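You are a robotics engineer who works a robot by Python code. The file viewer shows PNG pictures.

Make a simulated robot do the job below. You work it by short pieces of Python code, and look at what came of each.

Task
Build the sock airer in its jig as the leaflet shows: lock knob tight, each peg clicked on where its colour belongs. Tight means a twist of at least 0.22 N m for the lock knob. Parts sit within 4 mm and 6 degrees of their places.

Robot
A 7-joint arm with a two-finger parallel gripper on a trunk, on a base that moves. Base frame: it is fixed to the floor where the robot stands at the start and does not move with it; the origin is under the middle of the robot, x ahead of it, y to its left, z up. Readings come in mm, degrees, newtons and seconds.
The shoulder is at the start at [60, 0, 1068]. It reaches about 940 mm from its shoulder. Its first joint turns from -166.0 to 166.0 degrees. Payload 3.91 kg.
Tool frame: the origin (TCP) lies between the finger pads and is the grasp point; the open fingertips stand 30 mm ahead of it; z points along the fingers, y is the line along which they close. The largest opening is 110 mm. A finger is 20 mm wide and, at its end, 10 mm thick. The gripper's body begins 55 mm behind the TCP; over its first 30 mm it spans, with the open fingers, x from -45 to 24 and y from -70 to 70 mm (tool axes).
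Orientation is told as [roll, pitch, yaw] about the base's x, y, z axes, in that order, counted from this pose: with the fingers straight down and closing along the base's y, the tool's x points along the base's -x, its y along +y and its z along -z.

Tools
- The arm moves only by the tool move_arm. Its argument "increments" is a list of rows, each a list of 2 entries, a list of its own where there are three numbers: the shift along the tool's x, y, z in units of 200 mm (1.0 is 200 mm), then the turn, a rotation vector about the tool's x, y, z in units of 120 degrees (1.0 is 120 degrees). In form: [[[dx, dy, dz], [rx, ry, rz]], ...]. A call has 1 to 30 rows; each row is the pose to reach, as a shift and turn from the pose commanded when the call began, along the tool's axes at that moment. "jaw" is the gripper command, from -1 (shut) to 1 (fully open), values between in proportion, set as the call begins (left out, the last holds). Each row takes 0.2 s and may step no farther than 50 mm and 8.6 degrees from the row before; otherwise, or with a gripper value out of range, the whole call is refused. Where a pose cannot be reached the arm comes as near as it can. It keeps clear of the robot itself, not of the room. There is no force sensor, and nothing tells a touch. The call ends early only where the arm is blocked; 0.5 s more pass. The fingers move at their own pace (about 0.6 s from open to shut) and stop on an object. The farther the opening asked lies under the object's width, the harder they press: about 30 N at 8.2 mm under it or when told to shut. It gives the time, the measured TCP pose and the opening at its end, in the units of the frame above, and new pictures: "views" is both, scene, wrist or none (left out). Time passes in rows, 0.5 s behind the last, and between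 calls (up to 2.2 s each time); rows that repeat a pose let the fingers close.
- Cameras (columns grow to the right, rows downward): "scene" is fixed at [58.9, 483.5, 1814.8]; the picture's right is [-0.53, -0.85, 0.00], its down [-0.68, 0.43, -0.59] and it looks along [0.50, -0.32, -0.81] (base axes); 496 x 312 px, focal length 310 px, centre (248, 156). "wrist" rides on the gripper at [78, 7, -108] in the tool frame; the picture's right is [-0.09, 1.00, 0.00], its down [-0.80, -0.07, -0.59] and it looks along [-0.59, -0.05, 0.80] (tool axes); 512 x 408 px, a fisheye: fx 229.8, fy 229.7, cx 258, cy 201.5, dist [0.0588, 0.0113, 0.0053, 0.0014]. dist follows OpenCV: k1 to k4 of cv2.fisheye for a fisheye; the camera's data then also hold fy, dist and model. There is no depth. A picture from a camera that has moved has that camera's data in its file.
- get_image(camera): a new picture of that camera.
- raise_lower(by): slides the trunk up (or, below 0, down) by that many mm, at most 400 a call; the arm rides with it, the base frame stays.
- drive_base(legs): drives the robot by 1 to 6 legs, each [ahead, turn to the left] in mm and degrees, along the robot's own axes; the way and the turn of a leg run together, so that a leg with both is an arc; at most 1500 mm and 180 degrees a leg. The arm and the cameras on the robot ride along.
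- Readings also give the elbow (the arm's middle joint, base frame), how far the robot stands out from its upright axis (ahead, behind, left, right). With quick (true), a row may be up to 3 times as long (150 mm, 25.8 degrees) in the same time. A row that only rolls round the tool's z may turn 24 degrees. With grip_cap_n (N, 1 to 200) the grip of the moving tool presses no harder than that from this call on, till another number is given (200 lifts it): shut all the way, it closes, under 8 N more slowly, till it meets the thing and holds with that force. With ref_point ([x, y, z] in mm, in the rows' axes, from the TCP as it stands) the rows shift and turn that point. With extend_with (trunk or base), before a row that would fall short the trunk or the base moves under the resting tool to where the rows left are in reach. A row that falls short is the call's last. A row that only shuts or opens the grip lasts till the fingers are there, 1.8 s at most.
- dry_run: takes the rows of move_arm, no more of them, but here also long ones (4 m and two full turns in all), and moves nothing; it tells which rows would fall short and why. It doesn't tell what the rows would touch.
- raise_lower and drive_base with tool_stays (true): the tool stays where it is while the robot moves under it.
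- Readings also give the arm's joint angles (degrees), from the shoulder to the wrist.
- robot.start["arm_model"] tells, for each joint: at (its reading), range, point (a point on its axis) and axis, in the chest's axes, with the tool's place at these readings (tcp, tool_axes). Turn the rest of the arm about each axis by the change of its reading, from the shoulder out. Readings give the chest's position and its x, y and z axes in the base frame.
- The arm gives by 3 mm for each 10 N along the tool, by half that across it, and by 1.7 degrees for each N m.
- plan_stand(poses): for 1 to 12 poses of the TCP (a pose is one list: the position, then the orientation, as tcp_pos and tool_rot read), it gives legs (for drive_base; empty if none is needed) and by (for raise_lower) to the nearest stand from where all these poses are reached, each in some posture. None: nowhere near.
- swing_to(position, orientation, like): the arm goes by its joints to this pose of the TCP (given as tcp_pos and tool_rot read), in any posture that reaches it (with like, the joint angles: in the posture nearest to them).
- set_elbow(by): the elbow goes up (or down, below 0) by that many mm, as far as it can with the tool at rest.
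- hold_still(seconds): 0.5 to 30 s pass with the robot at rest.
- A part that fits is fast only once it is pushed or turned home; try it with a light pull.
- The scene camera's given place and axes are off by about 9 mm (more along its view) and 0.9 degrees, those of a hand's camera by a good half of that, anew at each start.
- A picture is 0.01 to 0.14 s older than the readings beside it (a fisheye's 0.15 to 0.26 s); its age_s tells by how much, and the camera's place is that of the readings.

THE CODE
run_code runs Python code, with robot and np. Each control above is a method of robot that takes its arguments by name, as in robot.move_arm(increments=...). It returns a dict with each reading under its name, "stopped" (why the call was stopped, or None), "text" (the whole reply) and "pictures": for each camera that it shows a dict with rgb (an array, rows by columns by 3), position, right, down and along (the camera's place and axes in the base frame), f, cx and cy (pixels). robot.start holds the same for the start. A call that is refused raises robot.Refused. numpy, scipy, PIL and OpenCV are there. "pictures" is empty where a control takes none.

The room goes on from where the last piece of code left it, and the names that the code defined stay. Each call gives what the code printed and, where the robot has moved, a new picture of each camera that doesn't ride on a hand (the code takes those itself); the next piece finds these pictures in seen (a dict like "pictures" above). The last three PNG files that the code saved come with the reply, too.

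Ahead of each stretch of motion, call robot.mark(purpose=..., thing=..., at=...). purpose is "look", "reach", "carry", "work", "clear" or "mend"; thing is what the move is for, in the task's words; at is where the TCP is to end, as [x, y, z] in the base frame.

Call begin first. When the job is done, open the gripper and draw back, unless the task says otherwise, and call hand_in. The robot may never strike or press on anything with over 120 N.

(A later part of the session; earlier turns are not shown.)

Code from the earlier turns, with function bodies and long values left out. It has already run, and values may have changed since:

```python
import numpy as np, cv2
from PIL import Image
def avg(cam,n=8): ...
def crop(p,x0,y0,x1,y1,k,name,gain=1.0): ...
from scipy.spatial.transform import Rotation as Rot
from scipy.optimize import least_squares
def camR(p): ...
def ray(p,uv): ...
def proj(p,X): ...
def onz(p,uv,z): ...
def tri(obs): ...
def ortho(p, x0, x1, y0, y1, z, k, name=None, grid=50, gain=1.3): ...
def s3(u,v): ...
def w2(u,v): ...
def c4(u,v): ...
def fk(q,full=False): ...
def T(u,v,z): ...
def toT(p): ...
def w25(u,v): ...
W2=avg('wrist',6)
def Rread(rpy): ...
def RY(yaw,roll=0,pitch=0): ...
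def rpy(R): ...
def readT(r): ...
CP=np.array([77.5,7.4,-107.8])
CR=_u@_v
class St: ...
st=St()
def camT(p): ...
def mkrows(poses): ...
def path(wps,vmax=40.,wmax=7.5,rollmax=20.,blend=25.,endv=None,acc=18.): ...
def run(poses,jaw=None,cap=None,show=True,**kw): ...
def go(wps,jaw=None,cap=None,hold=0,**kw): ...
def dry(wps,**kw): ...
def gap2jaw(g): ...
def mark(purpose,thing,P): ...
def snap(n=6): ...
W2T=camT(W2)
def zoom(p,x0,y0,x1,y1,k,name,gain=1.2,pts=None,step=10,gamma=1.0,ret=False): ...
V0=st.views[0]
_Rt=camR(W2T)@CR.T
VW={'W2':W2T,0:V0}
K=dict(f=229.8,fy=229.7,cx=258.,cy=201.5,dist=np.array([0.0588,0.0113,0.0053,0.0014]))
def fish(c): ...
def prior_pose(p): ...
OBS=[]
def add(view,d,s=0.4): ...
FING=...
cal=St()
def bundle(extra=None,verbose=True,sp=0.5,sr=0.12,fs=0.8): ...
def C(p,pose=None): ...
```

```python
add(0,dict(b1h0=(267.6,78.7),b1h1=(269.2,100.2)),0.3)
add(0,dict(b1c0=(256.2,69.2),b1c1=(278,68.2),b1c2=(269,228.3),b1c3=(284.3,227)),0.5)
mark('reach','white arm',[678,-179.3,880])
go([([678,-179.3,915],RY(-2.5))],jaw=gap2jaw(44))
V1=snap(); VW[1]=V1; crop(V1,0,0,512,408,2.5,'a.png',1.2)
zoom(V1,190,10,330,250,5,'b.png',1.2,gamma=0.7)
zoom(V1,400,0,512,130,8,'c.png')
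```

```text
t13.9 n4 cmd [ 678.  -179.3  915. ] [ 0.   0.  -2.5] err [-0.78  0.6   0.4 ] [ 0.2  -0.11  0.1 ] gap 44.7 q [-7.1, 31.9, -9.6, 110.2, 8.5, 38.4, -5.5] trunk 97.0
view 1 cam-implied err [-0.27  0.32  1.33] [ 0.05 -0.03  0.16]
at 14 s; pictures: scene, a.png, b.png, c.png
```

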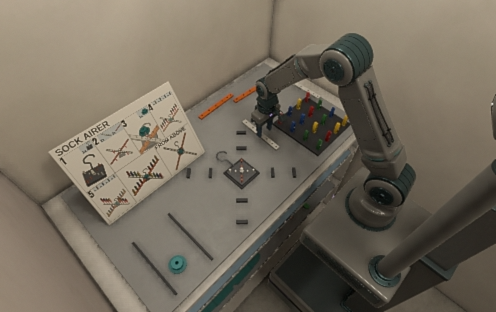

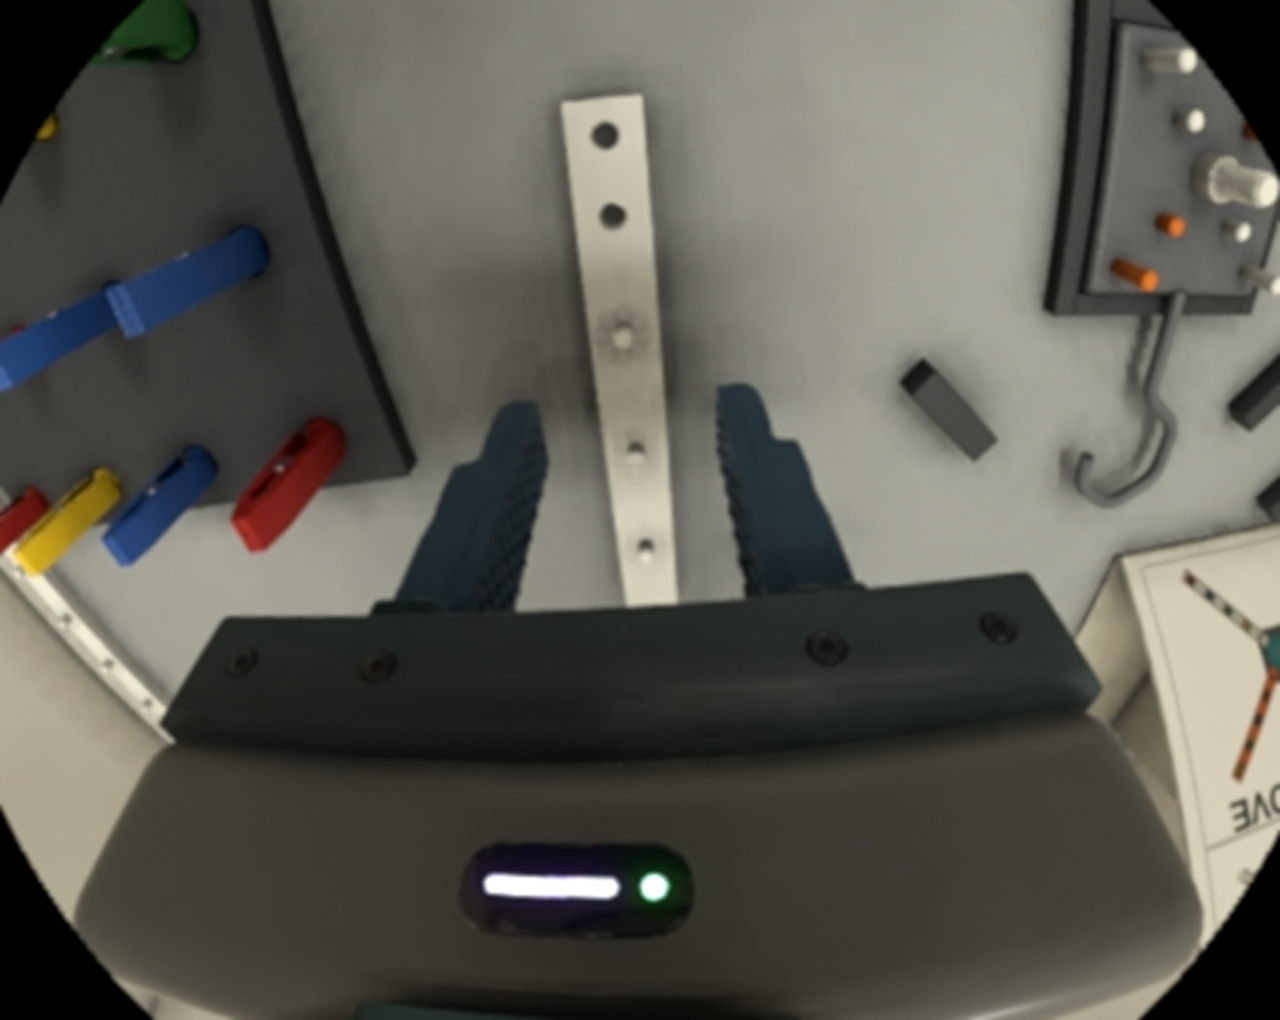

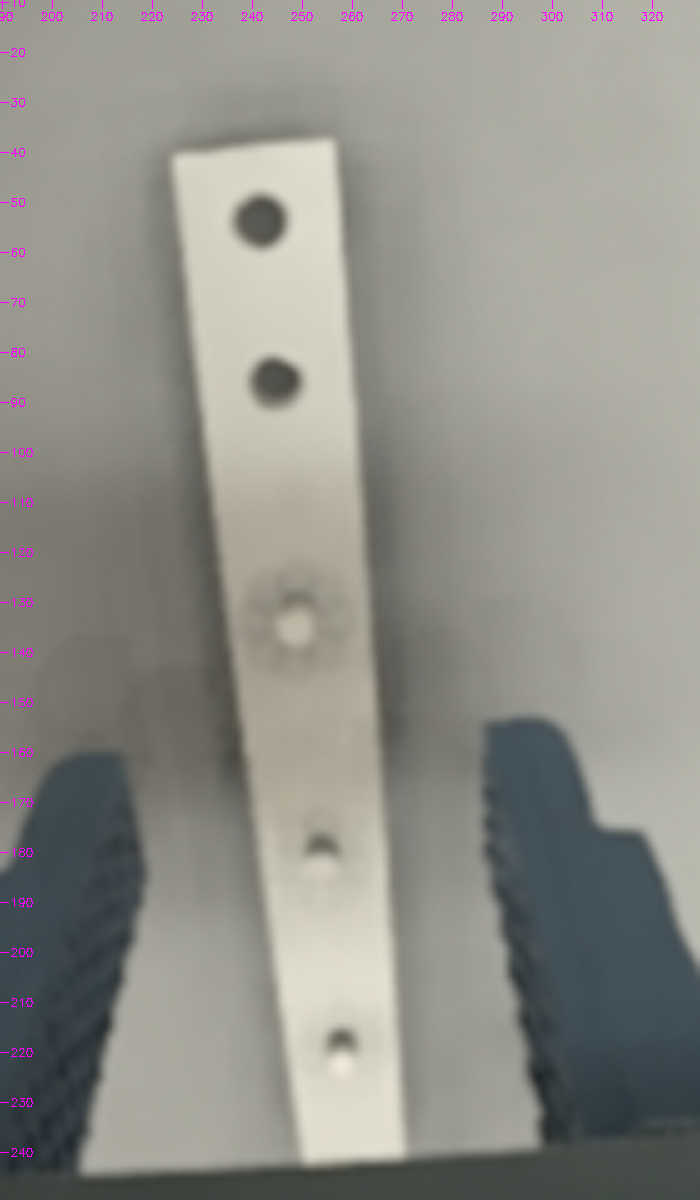

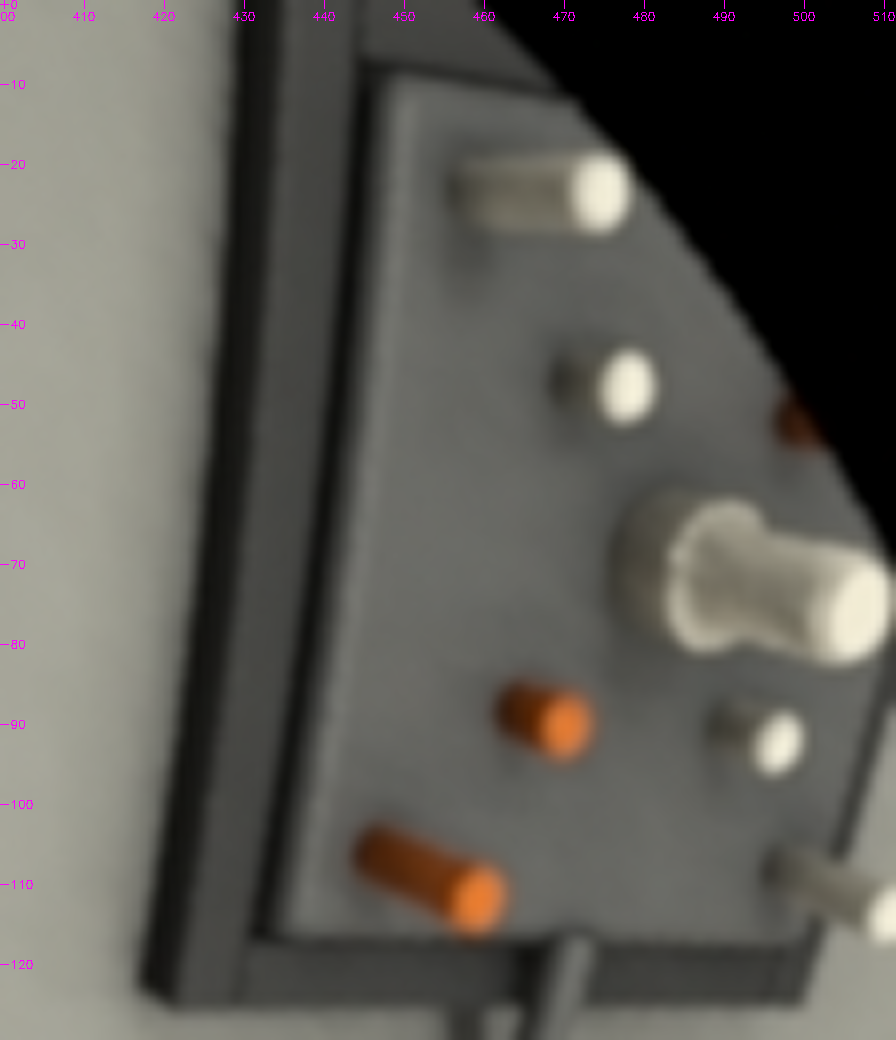

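```python
from scipy import ndimage as ndi
def blob(p,uv,r=8,mode='dark',frac=0.5,k=4):
    """sub-pixel centre and size of a blob near uv"""
    im=p['rgb'].astype(np.float32)
    g=im.mean(2) if mode in('dark','bright') else im[...,0]
    if mode=='dark': g=-g
    if mode=='darkR': g=-g
    xs=uv[0]+np.arange(-r,r+.01,1/k); ys=uv[1]+np.arange(-r,r+.01,1/k)
    X,Y=np.meshgrid(xs,ys); G=ndi.map_coordinates(g,[Y,X],order=3,mode='nearest')
    d=np.hypot(X-uv[0],Y-uv[1]); pk=G[d<r*0.35].max(); bg=np.median(G[(d>r*0.85)&(d<=r)])
    lab,_=ndi.label(G>bg+(pk-bg)*frac); i=lab[np.unravel_index(np.argmax(np.where(d<r*0.35,G,-1e9)),G.shape)]
    m=lab==i
    return np.array([X[m].mean(),Y[m].mean()]),2*np.sqrt(m.sum()/np.pi)/k
def addb(view,d,r,mode,s=0.3,frac=0.5):
    o={}
    for n,uv in d.items():
        c,D=blob(VW[view],uv,r,mode,frac); o[n]=c; print(view,n,c,round(D,2))
    add(view,o,s)
addb(0,dict(b1h0=(267.6,78.7),b1h1=(269.2,100.2)),6,'dark')
addb(1,dict(b1h0=(241.7,53.7),b1h1=(244.6,86)),9,'dark')
addb(0,dict(wNo=(426.0,54.5),wNi=(431.6,69.6),wFi=(450.2,99.9),wFo=(461.8,114.8)),6,'bright',frac=0.6)
addb(1,dict(wNo=(474.6,23.6),wNi=(478,47.8),wFi=(496.8,92.3)),7,'bright',frac=0.6)
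add(1,dict(oFi=(470.2,90.3),oFo=(459.3,112),stud=(507,76)),0.5)
add(1,dict(b1c0=(224,40.3),b1c1=(256.6,37.3)),0.5)
FING+= [((10,-22.3,30),(214.0,160.0)),((-10,-22.3,30),(219.0,185.0)),((10,22.3,30),(286.6,154.2)),((-10,22.3,30),(286.5,180.0))]
add(0,dict(jb=(390.3,123.6),jt=(393.2,125.2)),0.5); add(1,dict(jb=(416.8,123.2),jt=(421.3,125.7)),0.5)
bundle()
t=np.hstack([zoom(V1,350,135,410,195,10,None,ret=True,gamma=0.7),zoom(V0,335,125,395,185,10,None,ret=True,gamma=0.7)]); Image.fromarray(t).save('a.png')
t=np.hstack([zoom(V1,130,150,190,210,10,None,ret=True,gamma=0.7),zoom(V1,0,200,80,300,6,None,ret=True)]); Image.fromarray(t).save('b.png')
```

```text
0 b1h0 [267.46  78.76] 6.32
0 b1h1 [268.98 100.28] 6.13
1 b1h0 [241.66  53.78] 10.48
1 b1h1 [244.62  85.98] 9.82
0 wNo [426.12  54.49] 5.01
0 wNi [431.74  69.58] 4.79
0 wFi [450.27  99.93] 3.88
0 wFo [462.28 115.05] 3.66
1 wNo [474.67  23.59] 7.23
1 wNi [478.14  47.96] 6.49
1 wFi [497.12  92.56] 5.19
mount [-5.98  2.36  9.18 -0.01 -0.54 -0.4 ] sd [0.64 0.6  0.66 0.24 0.25 0.17] rms 0.08545608927620248 fing 0.6061472899444263
 view 0 [ 0.17  0.01  0.22  0.   -0.03  0.01] vs cmd [ 0.73 -0.02  0.57]
 view W2 [ 0.01  0.01 -0.04  0.02  0.01 -0.03] vs cmd [-0.26 -0.15 -0.32]
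 view 1 [-0.18 -0.02 -0.18 -0.03  0.01  0.02] vs cmd [-0.53  0.29  0.4 ]
  oNo [586.72  34.86 875.02] [1.01 2.47 2.42] 2
  oNi [601.34  18.31 869.95] [1.   2.43 2.52] 2
  oFi [632.56 -11.8  869.41] [0.94 2.18 2.38] 3
  oFo [647.32 -26.38 877.53] [1.05 2.17 2.44] 3
  stud [617.01   4.35 885.62] [0.88 2.17 2.11] 3
  farw0 [ 669.21 -527.82  857.3 ] [1.65 1.32 2.08] 2
  wNo [587.33 -26.35 876.7 ] [0.78 1.54 1.88] 3
  wNi [601.92 -12.33 869.67] [0.81 1.79 2.05] 3
  wFo [646.67  34.02 877.75] [1.31 3.19 2.95] 2
  b1c0 [ 598.1  -185.64  858.54] [0.65 0.7  4.3 ] 2
  b1c1 [ 599.34 -165.79  860.47] [0.64 0.59 4.67] 2
  b1h0 [ 608.19 -176.28  858.28] [0.65 0.56 3.9 ] 2
  b1h1 [ 628.77 -177.3   859.64] [1.04 0.56 4.9 ] 2
  wFi [632.33  19.27 869.48] [0.98 2.75 2.61] 2
  jb [665.34 -43.52 851.58] [2.19 4.01 5.7 ] 2
  jt [665.41 -42.8  857.11] [2.1  3.84 5.26] 2
[-0.15 -0.95  0.75  0.99  0.04  0.15 -0.15 -0.29 -0.68 -0.61  0.47  0.66 -0.49 -0.54 -0.16  0.36  0.47 -0.75  0.88  0.8  -0.62 -0.53 -0.04  1.08]
at 14 s; pictures: a.png, b.png
```

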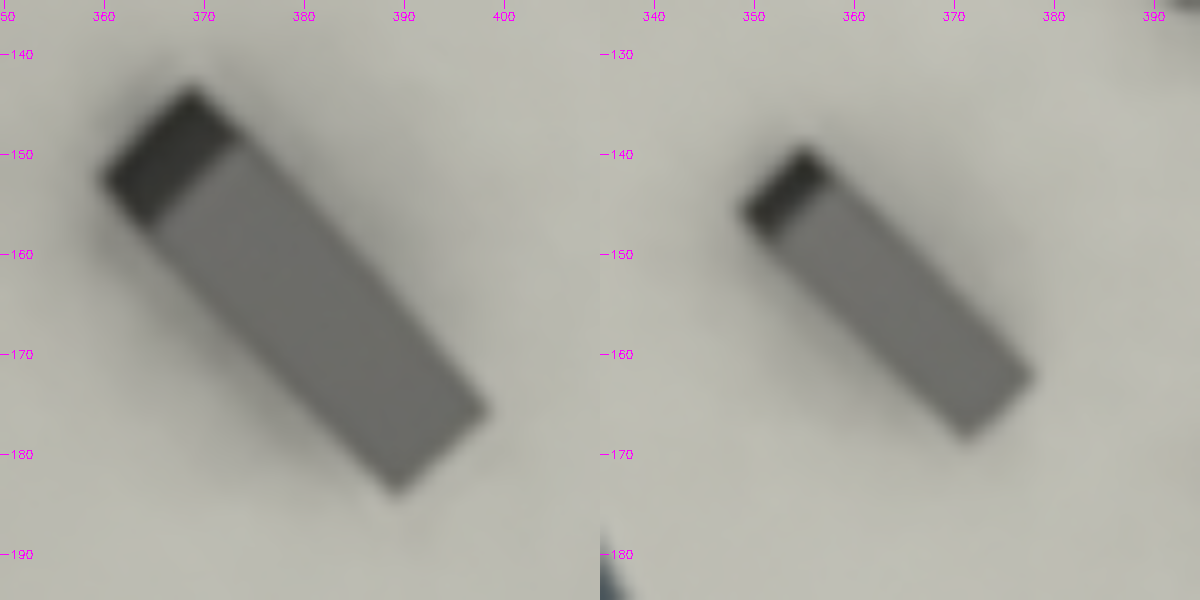

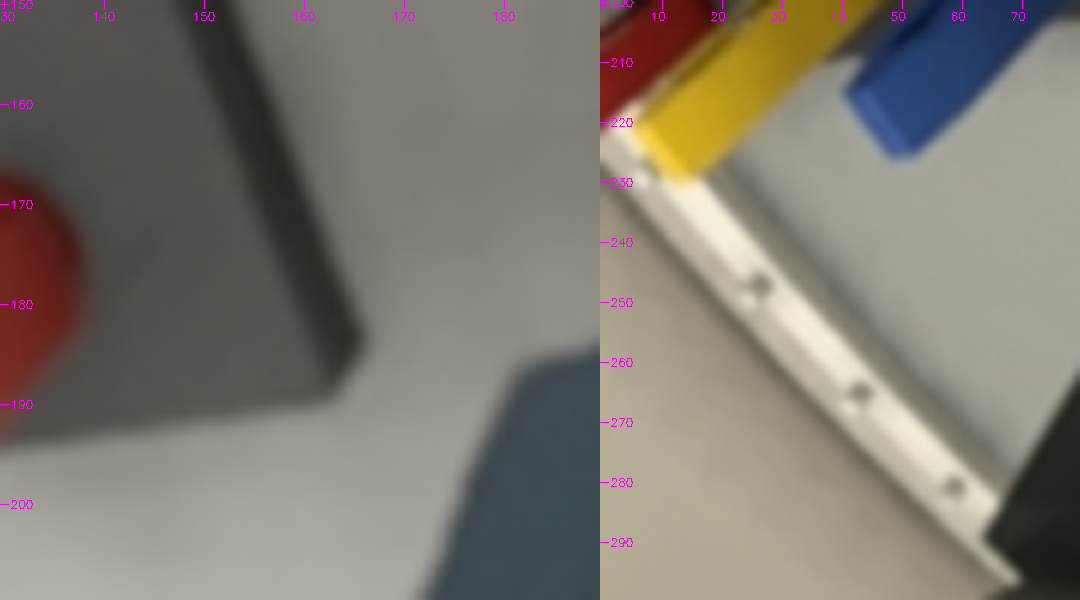

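```python
add(1,dict(sb0=(359.3,152.3),sb1=(368.8,143.0),st0=(364.3,158.0),st1=(374.3,148.0),st2=(398.8,175.5),st3=(389.2,184.5)),0.4)
add(0,dict(sb0=(348.3,145.6),sb1=(355.0,138.7),st0=(351.6,149.0),st1=(358.3,142.2),st2=(378.3,162.2),st3=(371.2,169.0)),0.4)
def ex(X):
    o=[]
    def same(ns,s=0.15):
        ns=[n for n in ns if n in X]
        if len(ns)<2: return
        m=np.mean([X[n][2] for n in ns]); o.extend([(X[n][2]-m)/s for n in ns])
    same(['b1h0','b1h1','b1c0','b1c1','farw0','farw1','o1h0','o1h1','o2h0','o2h1'],0.3); same(['wNo','wFo','oNo','oFo']); same(['wNi','wFi','oNi','oFi']); same(['st0','st1','st2','st3']); same(['sb0','sb1','jb'])
    for a,b in [('sb0','st0'),('sb1','st1'),('jb','jt')]: o.extend((X[a]-X[b])[:2]/0.2)
    o.append((np.linalg.norm(X['b1h0']-X['b1h1'])-np.mean([np.linalg.norm((X[k+'o']-X[k+'i'])[:2]) for k in('wN','wF','oN','oF')]))/0.15)
    c=X['stud'][:2]
    for a,b in [('wNo','wFo'),('oNo','oFo'),('wNi','wFi'),('oNi','oFi')]: o.extend(((X[a]+X[b])[:2]/2-c)/0.2)
    return o
bundle(ex)
def zon(p,uv,xy):
    o,d=ray(p,uv); t=(np.array(xy)-o[:2])@d[:2]/(d[:2]@d[:2]); return o+t*d
c1=C(V1)
print('hub top',zon(c1,(448,106),cal.X['oFo'][:2]),zon(c1,(465.5,88),cal.X['oFi'][:2]),zon(c1,(459.5,23.5),cal.X['wNo'][:2]))
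print('collar top',zon(c1,(489.5,71.5),cal.X['stud'][:2]))
tb=onz(c1,(166.3,184),cal.X['jb'][2]);print('tray',tb,zon(c1,(162.7,190),tb[:2]))
```

```text
mount [-6.17  2.32  9.07 -0.03 -0.45 -0.4 ] sd [0.6  0.53 0.64 0.2  0.22 0.17] rms 0.12095351596330094 fing 0.6112217837349002
 view 0 [ 0.13 -0.1   0.36  0.01 -0.01 -0.01] vs cmd [ 0.69 -0.13  0.7 ]
 view W2 [ 0.04  0.04  0.    0.02  0.   -0.01] vs cmd [-0.23 -0.12 -0.28]
 view 1 [-0.18  0.06 -0.36 -0.03  0.01  0.02] vs cmd [-0.53  0.37  0.22]
  oNo [586.48  34.09 876.44] [0.95 1.82 1.56] 2
  oNi [601.51  19.82 868.71] [0.91 1.74 1.61] 2
  oFi [632.66 -10.95 868.69] [0.86 1.43 1.61] 3
  oFo [647.67 -25.29 876.47] [0.86 1.36 1.57] 3
  stud [617.09   4.48 885.58] [0.83 1.54 1.52] 3
  farw0 [ 668.66 -527.42  857.56] [1.55 1.26 1.5 ] 2
  wNo [587.25 -26.11 876.51] [0.77 1.35 1.56] 3
  wNi [601.88 -11.28 868.71] [0.8  1.43 1.6 ] 3
  wFo [647.02  35.28 876.51] [0.99 1.79 1.56] 2
  b1c0 [ 598.   -185.69  857.58] [0.63 0.54 1.53] 2
  b1c1 [ 599.24 -165.67  857.59] [0.63 0.58 1.54] 2
  b1h0 [ 608.16 -176.26  857.57] [0.58 0.5  1.53] 2
  b1h1 [ 628.99 -177.34  857.61] [0.6  0.48 1.53] 2
  wFi [632.41  20.22 868.72] [0.91 1.7  1.61] 2
  jb [665.23 -43.28 851.34] [1.35 2.23 3.21] 2
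  jt [665.2  -43.26 857.69] [1.35 2.23 3.16] 2
  sb0 [688.92 -93.18 851.34] [1.66 1.4  3.21] 2
  sb1 [681.07 -85.72 851.35] [1.54 1.52 3.21] 2
  st0 [688.89 -93.14 861.61] [1.66 1.4  3.04] 2
  st1 [681.03 -85.7  861.6 ] [1.54 1.52 3.04] 2
  st2 [708.05 -57.78 861.61] [1.98 1.99 3.04] 2
  st3 [716.45 -65.56 861.61] [2.11 1.87 3.04] 2
[-0.15 -0.95  0.74  1.02  0.02  0.13 -0.15 -0.29 -0.67 -0.61  0.47  0.68 -0.49 -0.56 -0.16  0.36  0.47 -0.76  0.88  0.82 -0.62 -0.55 -0.04  1.09]
hub top [647.09 -25.12 863.2 ] [632.22 -10.88 863.29] [587.22 -26.11 862.57]
collar top [617.07   4.48 869.47]
tray [ 699.16 -257.96  851.34] [ 699.07 -258.05  860.78]
at 14 s; pictures: none, as the robot has not moved
```

```python
mark('reach','white arm',[678,-179.6,882])
go([([678.3,-179.7,882],RY(-2.65))],jaw=gap2jaw(36),endv=6)
run([(st.P,st.R)],jaw=-1)
V2=snap(); VW[2]=V2; crop(V2,0,0,512,408,2.5,'a.png',1.2)
zoom(V2,190,10,330,250,5,'b.png',1.2,gamma=0.7)
```

```text
t14.7 n3 cmd [ 678.3 -179.7  882. ] [ 0.    0.   -2.65] err [-0.18  0.06  0.7 ] [ 0.2  -0.11  0.25] gap 36.3 q [-6.2, 35.7, -8.7, 110.6, 9.3, 34.3, -6.3] trunk 97.0
t15.3 n1 cmd [ 678.3 -179.7  882. ] [ 0.    0.   -2.65] err [-0.1  -0.06  0.6 ] [ 0.1  -0.1   0.25] gap 18.7 q [-6.3, 35.7, -8.8, 110.6, 9.2, 34.3, -6.2] trunk 97.0
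view 2 cam-implied err [-0.94 -1.6   0.9 ] [ 0.05 -0.08  0.26]
at 15 s; pictures: scene, a.png, b.png
```

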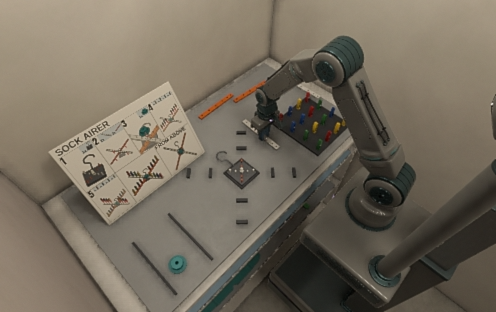

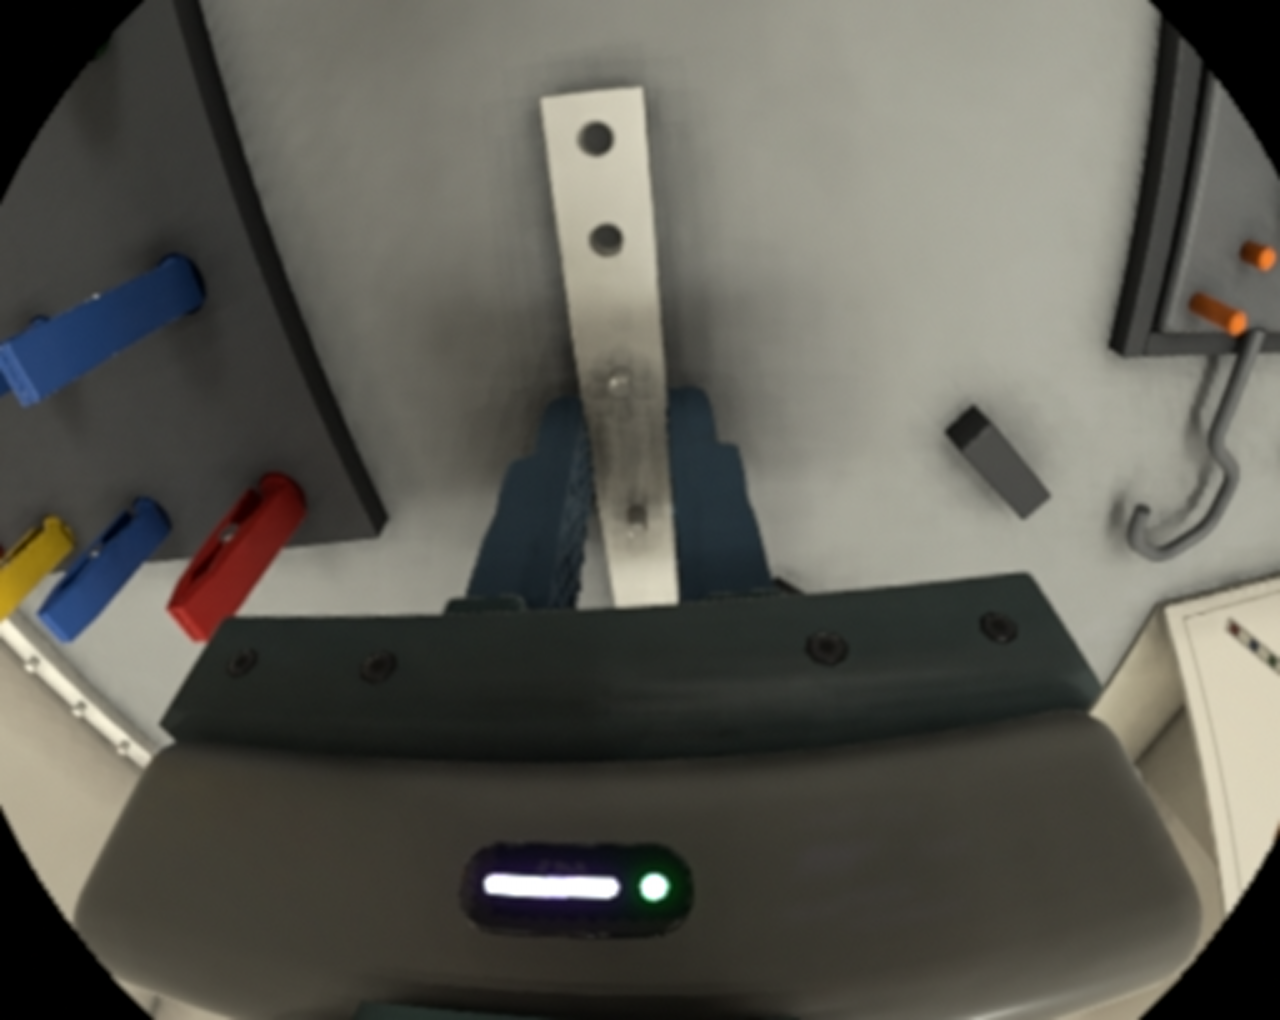

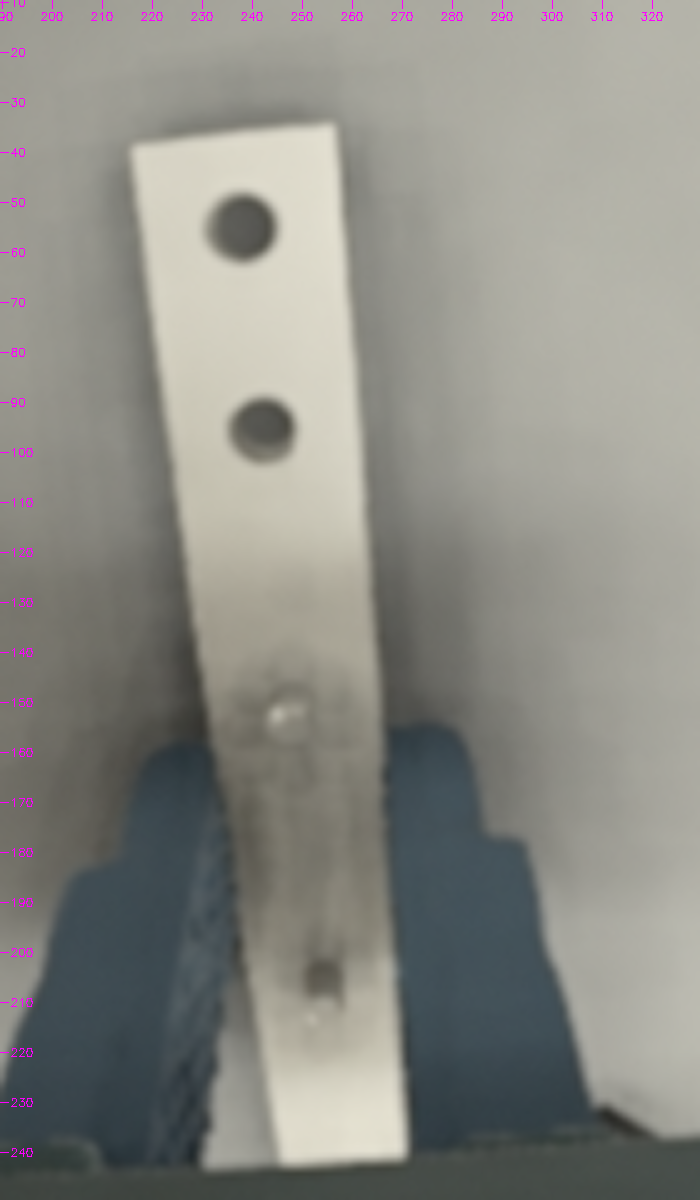

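```python
def prior_pose(p):
    P=(0.5*(p['cmd'][0]+np.array([-0.1,0,0.5]))+0.35*p['read'][0]+0.15*p['fromcam'][0])
    R=Rot.from_matrix(np.array([p['cmd'][1],p['read'][1],p['fromcam'][1]])).mean(weights=[.2,.4,.4]).as_matrix()
    return P,R
def toolray(uv):
    q=dict(K); q['position']=cal.CP; q['right'],q['down'],q['along']=cal.CR.T; return ray(q,uv)
def ontool(uv,z):
    o,d=toolray(uv); return o+d*(z-o[2])/d[2]
def tproj(X): return fish((np.asarray(X,float)-cal.CP)@cal.CR)
zoom(V2,425,85,512,150,10,'a.png'); zoom(V2,365,150,430,215,10,'b.png',gamma=0.7)
h0,D0=blob(V2,(238,55),11,'dark',0.3); h1,D1=blob(V2,(242.2,95.7),11,'dark',0.3); print(h0,D0,h1,D1)
for z in (23,24,25,26):
    a,b,c,d=[ontool(x,z) for x in (h0,h1,(215.7,38.6),(256.6,34.1))]; print(z,a,b,np.linalg.norm(a-b),c,d,np.linalg.norm(c-d))
print('leaflet corner',tri([(C(V0),w25(1062,508)),(C(V1),w25(1122,557)),(C(V2),w25(1167,607))]))
hub=cal.X['stud'][:2]; A0=45.8
def dirv(a): return np.array([np.cos(np.radians(a)),np.sin(np.radians(a))])
tgt=np.r_[hub+dirv(A0)*91.8,924]
mark('carry','white arm',np.r_[tgt[:2],894])
go([([676,-175,925],RY(0)),([668,-40,930],RY(42)),(tgt,RY(A0))])
V3=snap(); VW[3]=V3; crop(V3,0,0,512,408,2.5,'c.png',1.2)
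```

```text
[237.88  55.13] 14.85490924229808 [242.04  95.67] 14.031203248641027
23 [69.39  0.08 23.  ] [48.67 -0.06 23.  ] 20.718248575861164 [78.75 -9.64 23.  ] [78.69  9.96 23.  ] 19.60108050058619
24 [69.37 -0.   24.  ] [48.48 -0.15 24.  ] 20.88844275625282 [78.81 -9.8  24.  ] [78.75  9.97 24.  ] 19.762097481262586
25 [69.35 -0.08 25.  ] [48.3  -0.23 25.  ] 21.05863693664449 [78.87 -9.95 25.  ] [78.81  9.97 25.  ] 19.923114461938983
26 [69.34 -0.16 26.  ] [48.11 -0.31 26.  ] 21.22883111703615 [ 78.93 -10.11  26.  ] [78.87  9.97 26.  ] 20.084131442615384
leaflet corner (array([782.12,  34.52, 857.83]), [array([ 0.2, -0.7]), array([0.2, 0.7]), array([-0.6,  0.2])])
t18.0 n11 cmd [681.09  70.29 924.  ] [ 0.   0.  45.8] err [-1.65  0.28  1.4 ] [0.21 0.07 0.2 ] gap 18.7 q [-25.5, 37.5, 2.1, 96.7, -1.5, 45.7, -17.9] trunk 97.0
view 3 cam-implied err [ 0.24 -0.56  0.15] [ 0.07 -0.09  0.09]
at 18 s; pictures: scene, a.png, b.png, c.png
```

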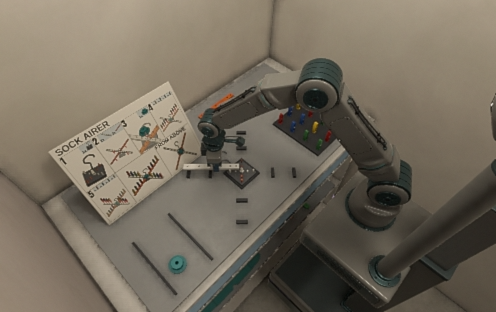

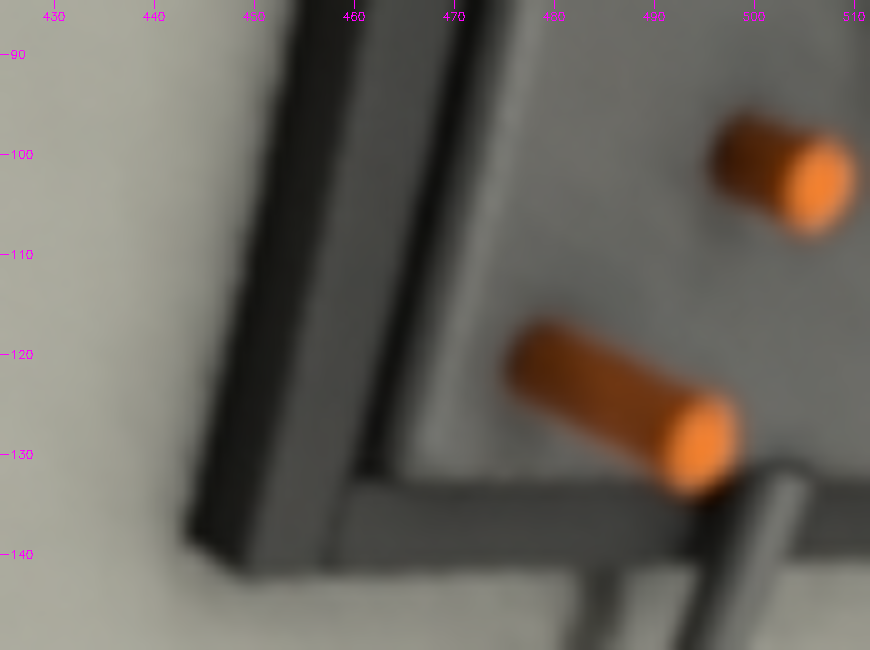

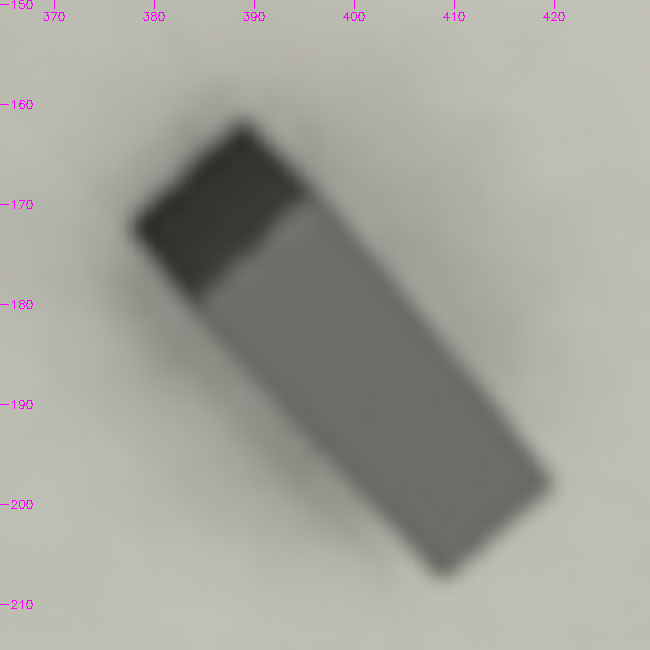

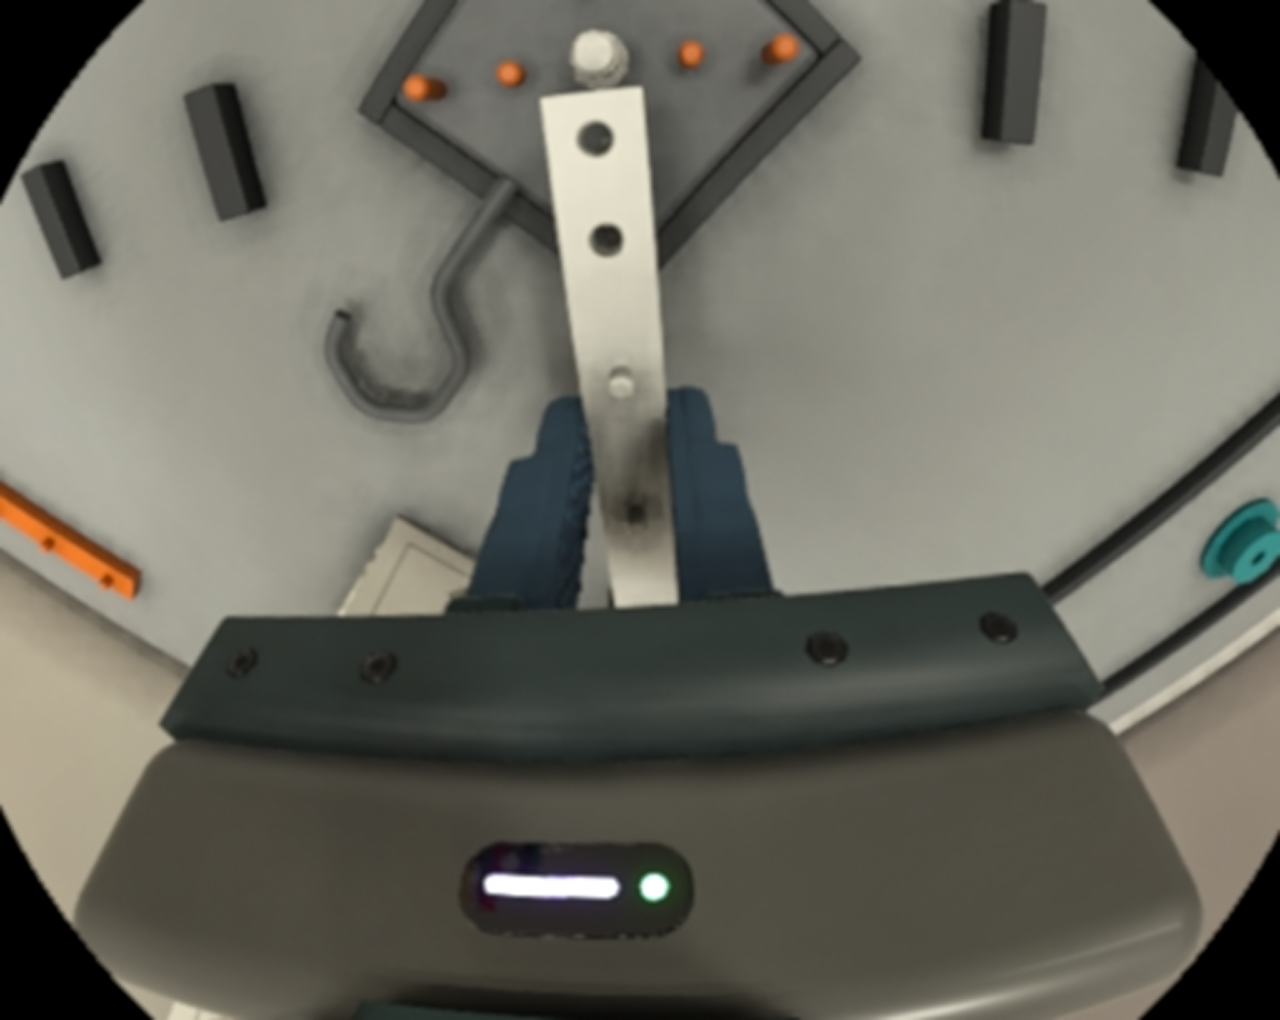

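```python
add(2,dict(oFi=(506.3,103.2),oFo=(494.6,129),jb=(442.8,138.3),jt=(449.3,142.8),sb0=(377.4,172.2),sb1=(389,161.2),st0=(384.3,180.2),st1=(396,168.6),st2=(420.2,197.8),st3=(409,207.8)),0.4)
zoom(V3,135,0,350,60,7,'a.png')
zoom(V3,60,20,130,100,10,'b.png',gamma=0.7)
addb(3,dict(oFo=(166,35),oFi=(204,29),oNi=(276,21),oNo=(314,18.5)),9,'red',frac=0.6)
addb(2,dict(oFi=(506.3,103.2),oFo=(494.6,129)),7,'red',frac=0.7)
addb(1,dict(oFi=(470.2,90.3),oFo=(459.3,112)),7,'red',frac=0.7)
addb(0,dict(oNo=(472.4,58.8),oNi=(455,71),oFi=(427.7,99.2),oFo=(418.5,115.2)),5,'red',frac=0.7)
print(blob(V3,(238,55),11,'dark',0.3),blob(V3,(242.2,95.7),11,'dark',0.3))
```

```text
3 oFo [165.66  34.52] 8.04
3 oFi [202.86  28.67] 7.22
3 oNi [276.18  20.62] 7.31
3 oNo [313.83  18.04] 8.42
2 oFi [506.53 103.17] 5.63
2 oFo [494.8  128.99] 5.7
1 oFi [470.31  90.42] 4.89
1 oFo [459.4  112.04] 5.29
0 oNo [473.12  58.96] 3.37
0 oNi [455.07  71.15] 3.55
0 oFi [427.94  99.29] 3.6
0 oFo [418.82 115.21] 3.67
(array([237.78,  55.07]), np.float64(14.844191413166604)) (array([242.18,  95.61]), np.float64(13.81976597885342))
at 18 s; pictures: a.png, b.png
```

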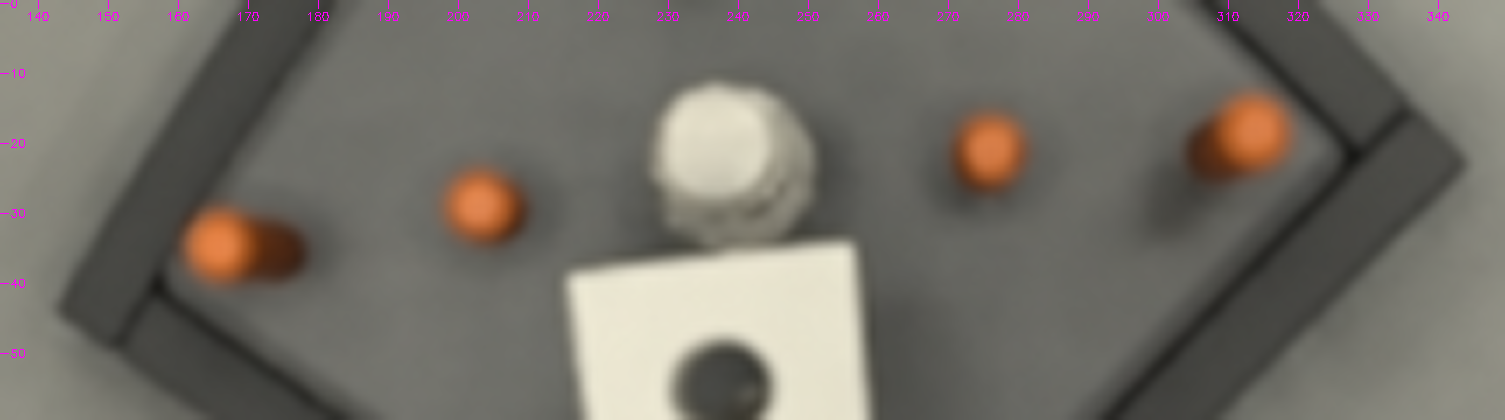

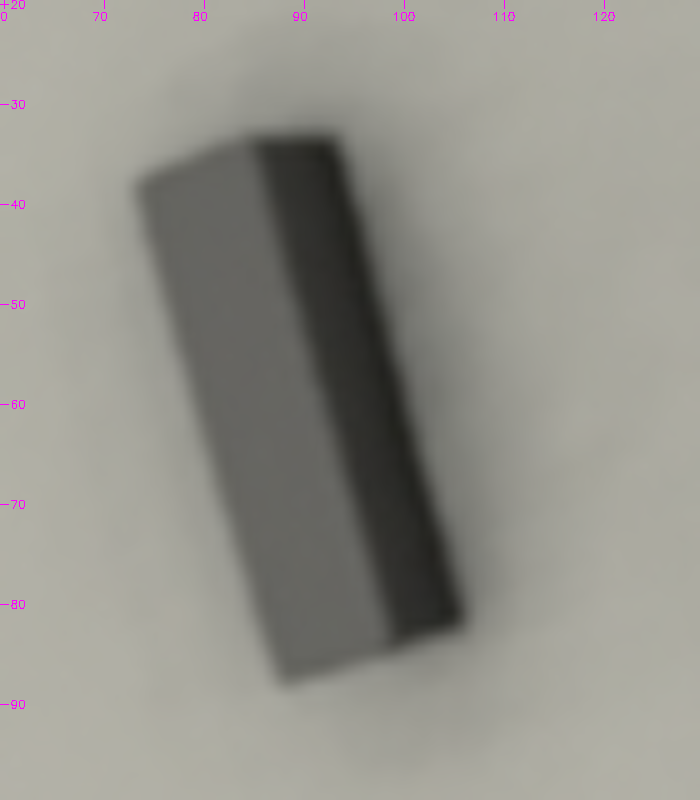

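```python
add(3,dict(stud=(236.5,19.7)),0.4)
add(3,dict(sb1=(93.3,32.8),st1=(84.3,33.0),st0=(72.8,37.8),st3=(87.7,88.7),st2=(98.8,84.5),jb=(151.3,49.2)),0.5)
OBS[:]=[o for o in OBS if not(o[0]==3 and o[1]=='jb')]
add(2,dict(b1h0=(237.9,55.1),b1h1=(242.1,95.7)),1.0)
OBS[:]=[o for o in OBS if not(o[0]==2 and o[1].startswith('b1'))]
def ex2(X):
    o=ex(X)
    c=X['stud'][:2]; J=np.array([[0,-1],[1,0]])
    o.extend((J@(X['oFo']-X['oNo'])[:2]-(X['wFo']-X['wNo'])[:2])/0.2)
    o.extend((J@(X['oFi']-X['oNi'])[:2]-(X['wFi']-X['wNi'])[:2])/0.2)
    return o
bundle(ex2)
def intool(view,X):
    P,R=cal.pose[view]; return (np.asarray(X)-P)@R
for n in ('wFi','wFo','stud','oFo','oNo'): print(n,intool(3,cal.X[n]))
for z in (24,25,26):
    a,b,c,d=[ontool(x,z) for x in (h0,h1,(215.7,38.6),(256.6,34.1))]; print(z,a,b,np.linalg.norm(a-b),c,d,np.linalg.norm(c-d))
print(cal.pose[3][0],rpy(cal.pose[3][1]))
```

```text
mount [-6.19  2.24  8.92 -0.17 -0.42 -0.25] sd [0.49 0.37 0.59 0.13 0.16 0.12] rms 0.14569361839422054 fing 0.644922488683113
 view 0 [ 0.56 -0.08  0.97  0.07 -0.1  -0.  ] vs cmd [ 0.84 -0.04  1.45]
 view W2 [-0.19  0.09 -0.03  0.01  0.06  0.11] vs cmd [-0.36  0.02 -0.04]
 view 1 [ 0.26  0.33 -0.12 -0.02 -0.01 -0.02] vs cmd [-0.11  0.58  0.47]
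 view 2 [-0.12 -0.01 -0.22 -0.02  0.03 -0.  ] vs cmd [-0.35 -0.27  0.38]
 view 3 [-0.48 -0.33 -0.36 -0.01  0.03 -0.14] vs cmd [-1.07 -0.32  0.41]
  stud [618.08   7.02 884.9 ] [0.51 0.52 0.98] 4
  farw0 [ 668.18 -527.09  857.26] [1.26 1.17 1.31] 2
  wNo [587.88 -23.9  875.72] [0.49 0.51 0.95] 3
  wNi [602.67  -8.84 867.73] [0.51 0.53 0.98] 3
  wFo [648.32  37.98 875.76] [0.59 0.63 0.95] 2
  oNo [587.16  37.28 875.74] [0.54 0.61 0.95] 3
  oNi [602.27  22.63 867.73] [0.53 0.57 0.99] 3
  oFi [633.98  -8.38 867.68] [0.52 0.49 0.97] 5
  oFo [649.01 -23.14 875.69] [0.52 0.47 0.93] 5
  b1c0 [ 598.3  -185.17  857.26] [0.54 0.46 1.34] 2
  b1c1 [ 599.6  -165.07  857.27] [0.53 0.46 1.34] 2
  b1h0 [ 608.5  -175.73  857.26] [0.49 0.4  1.34] 2
  b1h1 [ 629.51 -176.88  857.26] [0.52 0.39 1.32] 2
  wFi [633.67  22.91 867.76] [0.56 0.6  0.99] 2
  jb [667.13 -40.55 848.69] [0.61 0.62 1.02] 3
  jt [667.11 -40.57 855.97] [0.62 0.64 1.1 ] 3
  sb0 [691.21 -91.48 848.67] [0.65 0.41 1.01] 3
  sb1 [683.12 -83.79 848.67] [0.62 0.41 1.01] 4
  st0 [691.18 -91.43 859.4 ] [0.64 0.4  0.95] 4
  st1 [683.08 -83.82 859.35] [0.61 0.41 0.95] 4
  st2 [710.66 -55.49 859.4 ] [0.7  0.49 0.95] 4
  st3 [719.26 -63.27 859.38] [0.73 0.48 0.95] 4
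[-0.17 -0.62  0.78  1.31 -0.17 -0.1  -0.25 -0.53 -0.72 -0.4   0.49  0.86 -0.64 -0.66 -0.22  0.25  0.42 -0.58  0.89  0.97 -0.76 -0.61 -0.08  1.01]
wFi [66.11  0.3  56.57]
wFo [45.08  0.33 48.6 ]
stud [88.36  0.42 39.42]
oFo [ 88.41 -42.8   48.56]
oNo [88.25 43.67 48.64]
24 [69.44  0.19 24.  ] [48.53 -0.   24.  ] 20.907729064298884 [78.92 -9.59 24.  ] [78.81 10.19 24.  ] 19.780108879675627
25 [69.43  0.12 25.  ] [48.35 -0.08 25.  ] 21.077869964203977 [78.98 -9.74 25.  ] [78.87 10.2  25.  ] 19.941073540861876
26 [69.41  0.04 26.  ] [48.16 -0.16 26.  ] 21.248010864109077 [79.04 -9.9  26.  ] [78.93 10.2  26.  ] 20.102038202048128
[680.02  69.97 924.41] [ 0.09 -0.06 45.77]
at 18 s; pictures: none, as the robot has not moved
```

```python
def tmove(dx,dy,dz,dyaw=0):
    """target pose: shift along the tool x,y (horizontal), dz up; yaw in deg"""
    P=st.P+st.R@np.array([dx,dy,0.])+np.array([0,0,dz]); R=Rot.from_euler('z',dyaw,degrees=True).as_matrix()@st.R
    return P,R
go([tmove(-3.3,0.3,-13)])
V4=snap(); VW[4]=V4
addb(4,dict(oFo=proj(C(V4),cal.X['oFo']),oFi=proj(C(V4),cal.X['oFi']),oNi=proj(C(V4),cal.X['oNi']),oNo=proj(C(V4),cal.X['oNo'])),10,'red',frac=0.6)
bundle(ex2,False)
for n in ('wFi','wFo','stud','oFo','oNo'): print(n,intool(4,cal.X[n]))
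print([ontool(x,25) for x in (h0,h1)])
zoom(V4,135,0,350,120,7,'a.png',pts=[proj(C(V4),cal.X[n]) for n in ('wFi','wFo','stud','oFo','oNo')])
```

```text
t18.6 n1 cmd [683.18  72.86 911.  ] [ 0.   0.  45.8] err [-0.1  -0.92  1.2 ] [0.28 0.   0.2 ] gap 18.7 q [-25.6, 39.1, 2.1, 96.2, -1.6, 44.6, -17.7] trunk 97.0
view 4 cam-implied err [-0.89 -2.04  2.79] [ 0.08 -0.12  0.17]
4 oFo [158.15  25.01] 8.97
4 oFi [198.59  18.85] 7.75
4 oNi [279.1   10.12] 7.84
4 oNo [320.55   7.6 ] 9.13
mount [-6.17  2.23  8.93 -0.15 -0.43 -0.3 ] sd [0.48 0.35 0.59 0.12 0.16 0.1 ] rms 0.14176952411212562 fing 0.6342132246483322
wFi [70.52  1.16 44.18]
wFo [49.52  1.12 36.26]
stud [92.72  1.32 27.02]
oFo [ 92.9  -41.83  36.18]
oNo [92.5  44.52 36.24]
[array([69.43,  0.06, 25.  ]), array([48.35, -0.12, 25.  ])]
at 19 s; pictures: scene, a.png
```

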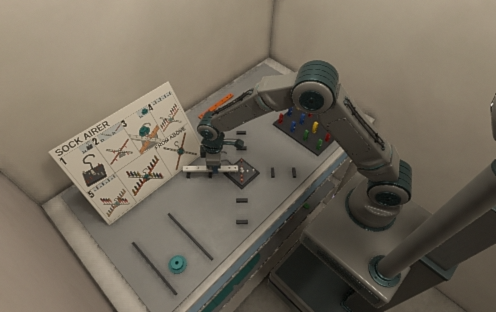

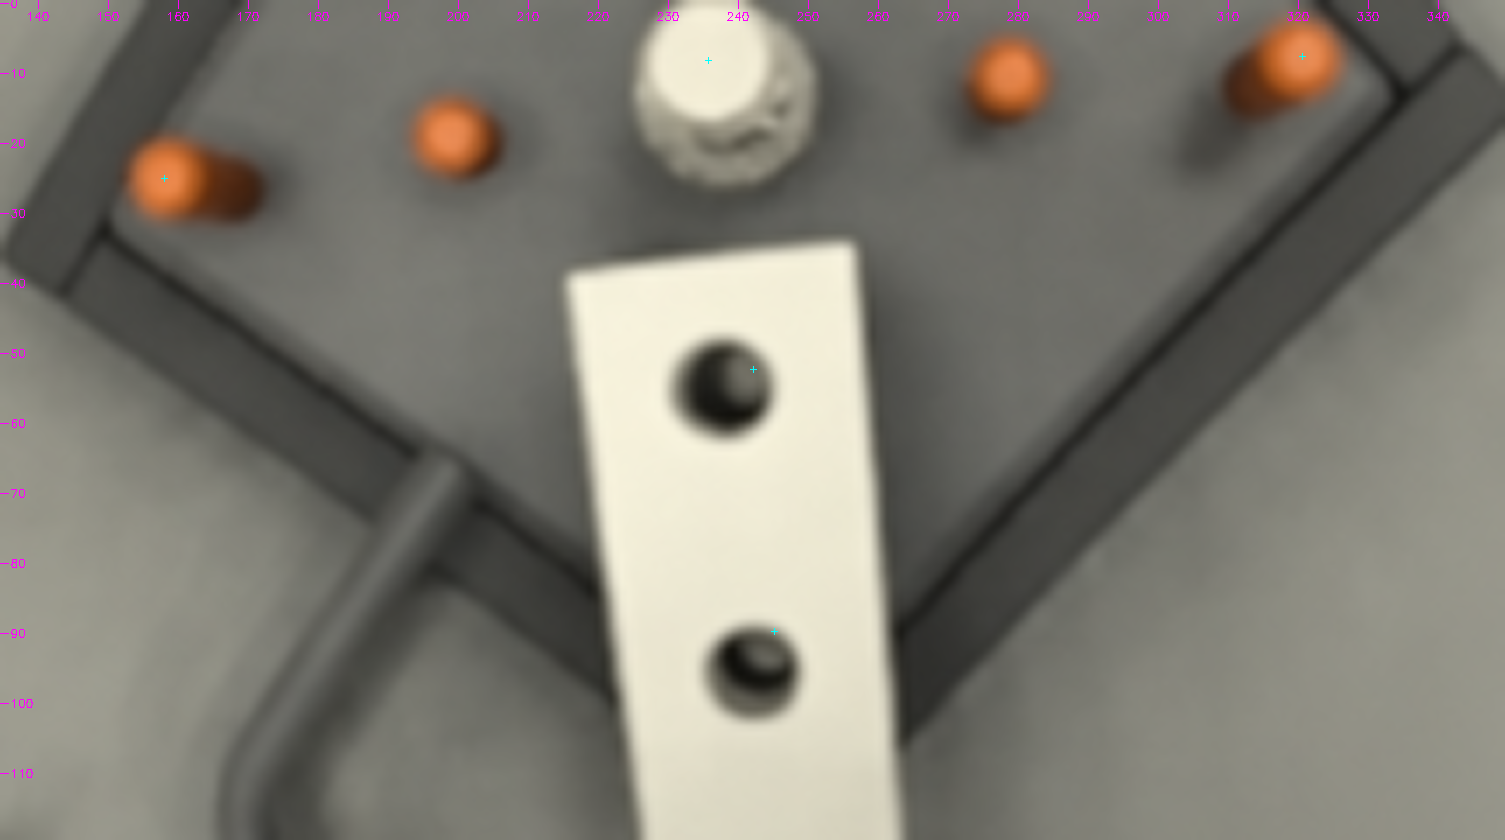

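```python
V5=snap(); VW[5]=V5
addb(5,dict(oFo=proj(C(V4),cal.X['oFo']),oFi=proj(C(V4),cal.X['oFi']),oNi=proj(C(V4),cal.X['oNi']),oNo=proj(C(V4),cal.X['oNo'])),10,'red',frac=0.6)
for i in range(4):
    g=robot.get_image(camera='wrist'); p=g['pictures']['wrist']; print(p['position'],p['age_s'],blob(p,(158,25),10,'red',0.6))
print(cal.pose[3][0]-V3['cmd'][0],cal.pose[4][0]-V4['cmd'][0])
```

```text
view 5 cam-implied err [-0.89 -2.04  2.79] [ 0.08 -0.12  0.17]
5 oFo [158.13  24.99] 8.83
5 oFi [198.55  18.85] 7.79
5 oNi [279.11  10.12] 7.85
5 oNo [320.55   7.58] 9.08
[ 600.1  168.1 1021.4] 0.181 (array([158.13,  24.99]), np.float64(8.803888759278653))
[ 600.1  168.1 1021.4] 0.181 (array([158.15,  24.98]), np.float64(8.767658610677394))
[ 600.1  168.1 1021.4] 0.181 (array([158.14,  25.02]), np.float64(8.848967849484623))
[ 600.1  168.1 1021.4] 0.181 (array([158.14,  25.  ]), np.float64(8.763119310031074))
[-1.35 -0.54  0.33] [ 0.06 -0.43  1.19]
at 19 s; pictures: none, as the robot has not moved
```

```python
del VW[5]; OBS[:]=[o for o in OBS if o[0]!=5]
def pnp(p,pts,uvs,sg=0.25,sp=1.5,sr=0.15,sz=0.7):
    P0,R0_=prior_pose(p); pts=np.array(pts); uvs=np.array(uvs)
    def f(x):
        R=Rot.from_rotvec(np.radians(x[3:])).as_matrix()@R0_
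        return np.r_[((tproj((pts-P0-x[:3])@R)-uvs)/sg).ravel(),x[:3]/np.array([sp,sp,sz]),x[3:]/sr]
    s=least_squares(f,np.zeros(6),loss='soft_l1',f_scale=2); x=s.x
    P,R=P0+x[:3],Rot.from_rotvec(np.radians(x[3:])).as_matrix()@R0_
    cal.pose[p['id']]=(P,R); print('pnp',p['id'],'err vs cmd',P-p['cmd'][0],np.degrees(Rot.from_matrix(R@p['cmd'][1].T).as_rotvec()),'res',np.abs(s.fun[:-6]*sg).max().round(2))
    return P,R
def hubfix(p,names,r=10):
    pts=[];uvs=[]
    for n in names:
        uv=proj(C(p),cal.X[n])
        c,D=blob(p,uv,r,'red',0.6); c,D=blob(p,c,r,'red',0.6)
        pts.append(cal.X[n]);uvs.append(c)
    return pnp(p,pts,uvs)
go([tmove(1.1,1.15,-2)])
p=snap(); hubfix(p,['oFo','oFi','oNi','oNo'])
for n in ('wFi','wFo'): print(n,intool(p['id'],cal.X[n]))
zoom(p,135,0,350,120,7,'a.png',pts=[proj(C(p),cal.X[n]) for n in ('wFi','wFo','stud','oFo','oNo')])
```

```text
t19.2 n1 cmd [681.59  72.88 909.  ] [ 0.   0.  45.8] err [-0.64 -1.65  0.7 ] [0.28 0.   0.2 ] gap 18.7 q [-25.6, 39.1, 2.1, 96.7, -1.6, 44.1, -17.7] trunk 97.0
view 6 cam-implied err [ 0.69 -1.35  0.47] [ 0.13 -0.05  0.19]
pnp 6 err vs cmd [-0.24 -0.58  1.03] [0.14 0.02 0.19] res 0.13
wFi [69.07 -0.1  42.08]
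wFo [48.08 -0.14 34.14]
at 19 s; pictures: scene, a.png
```

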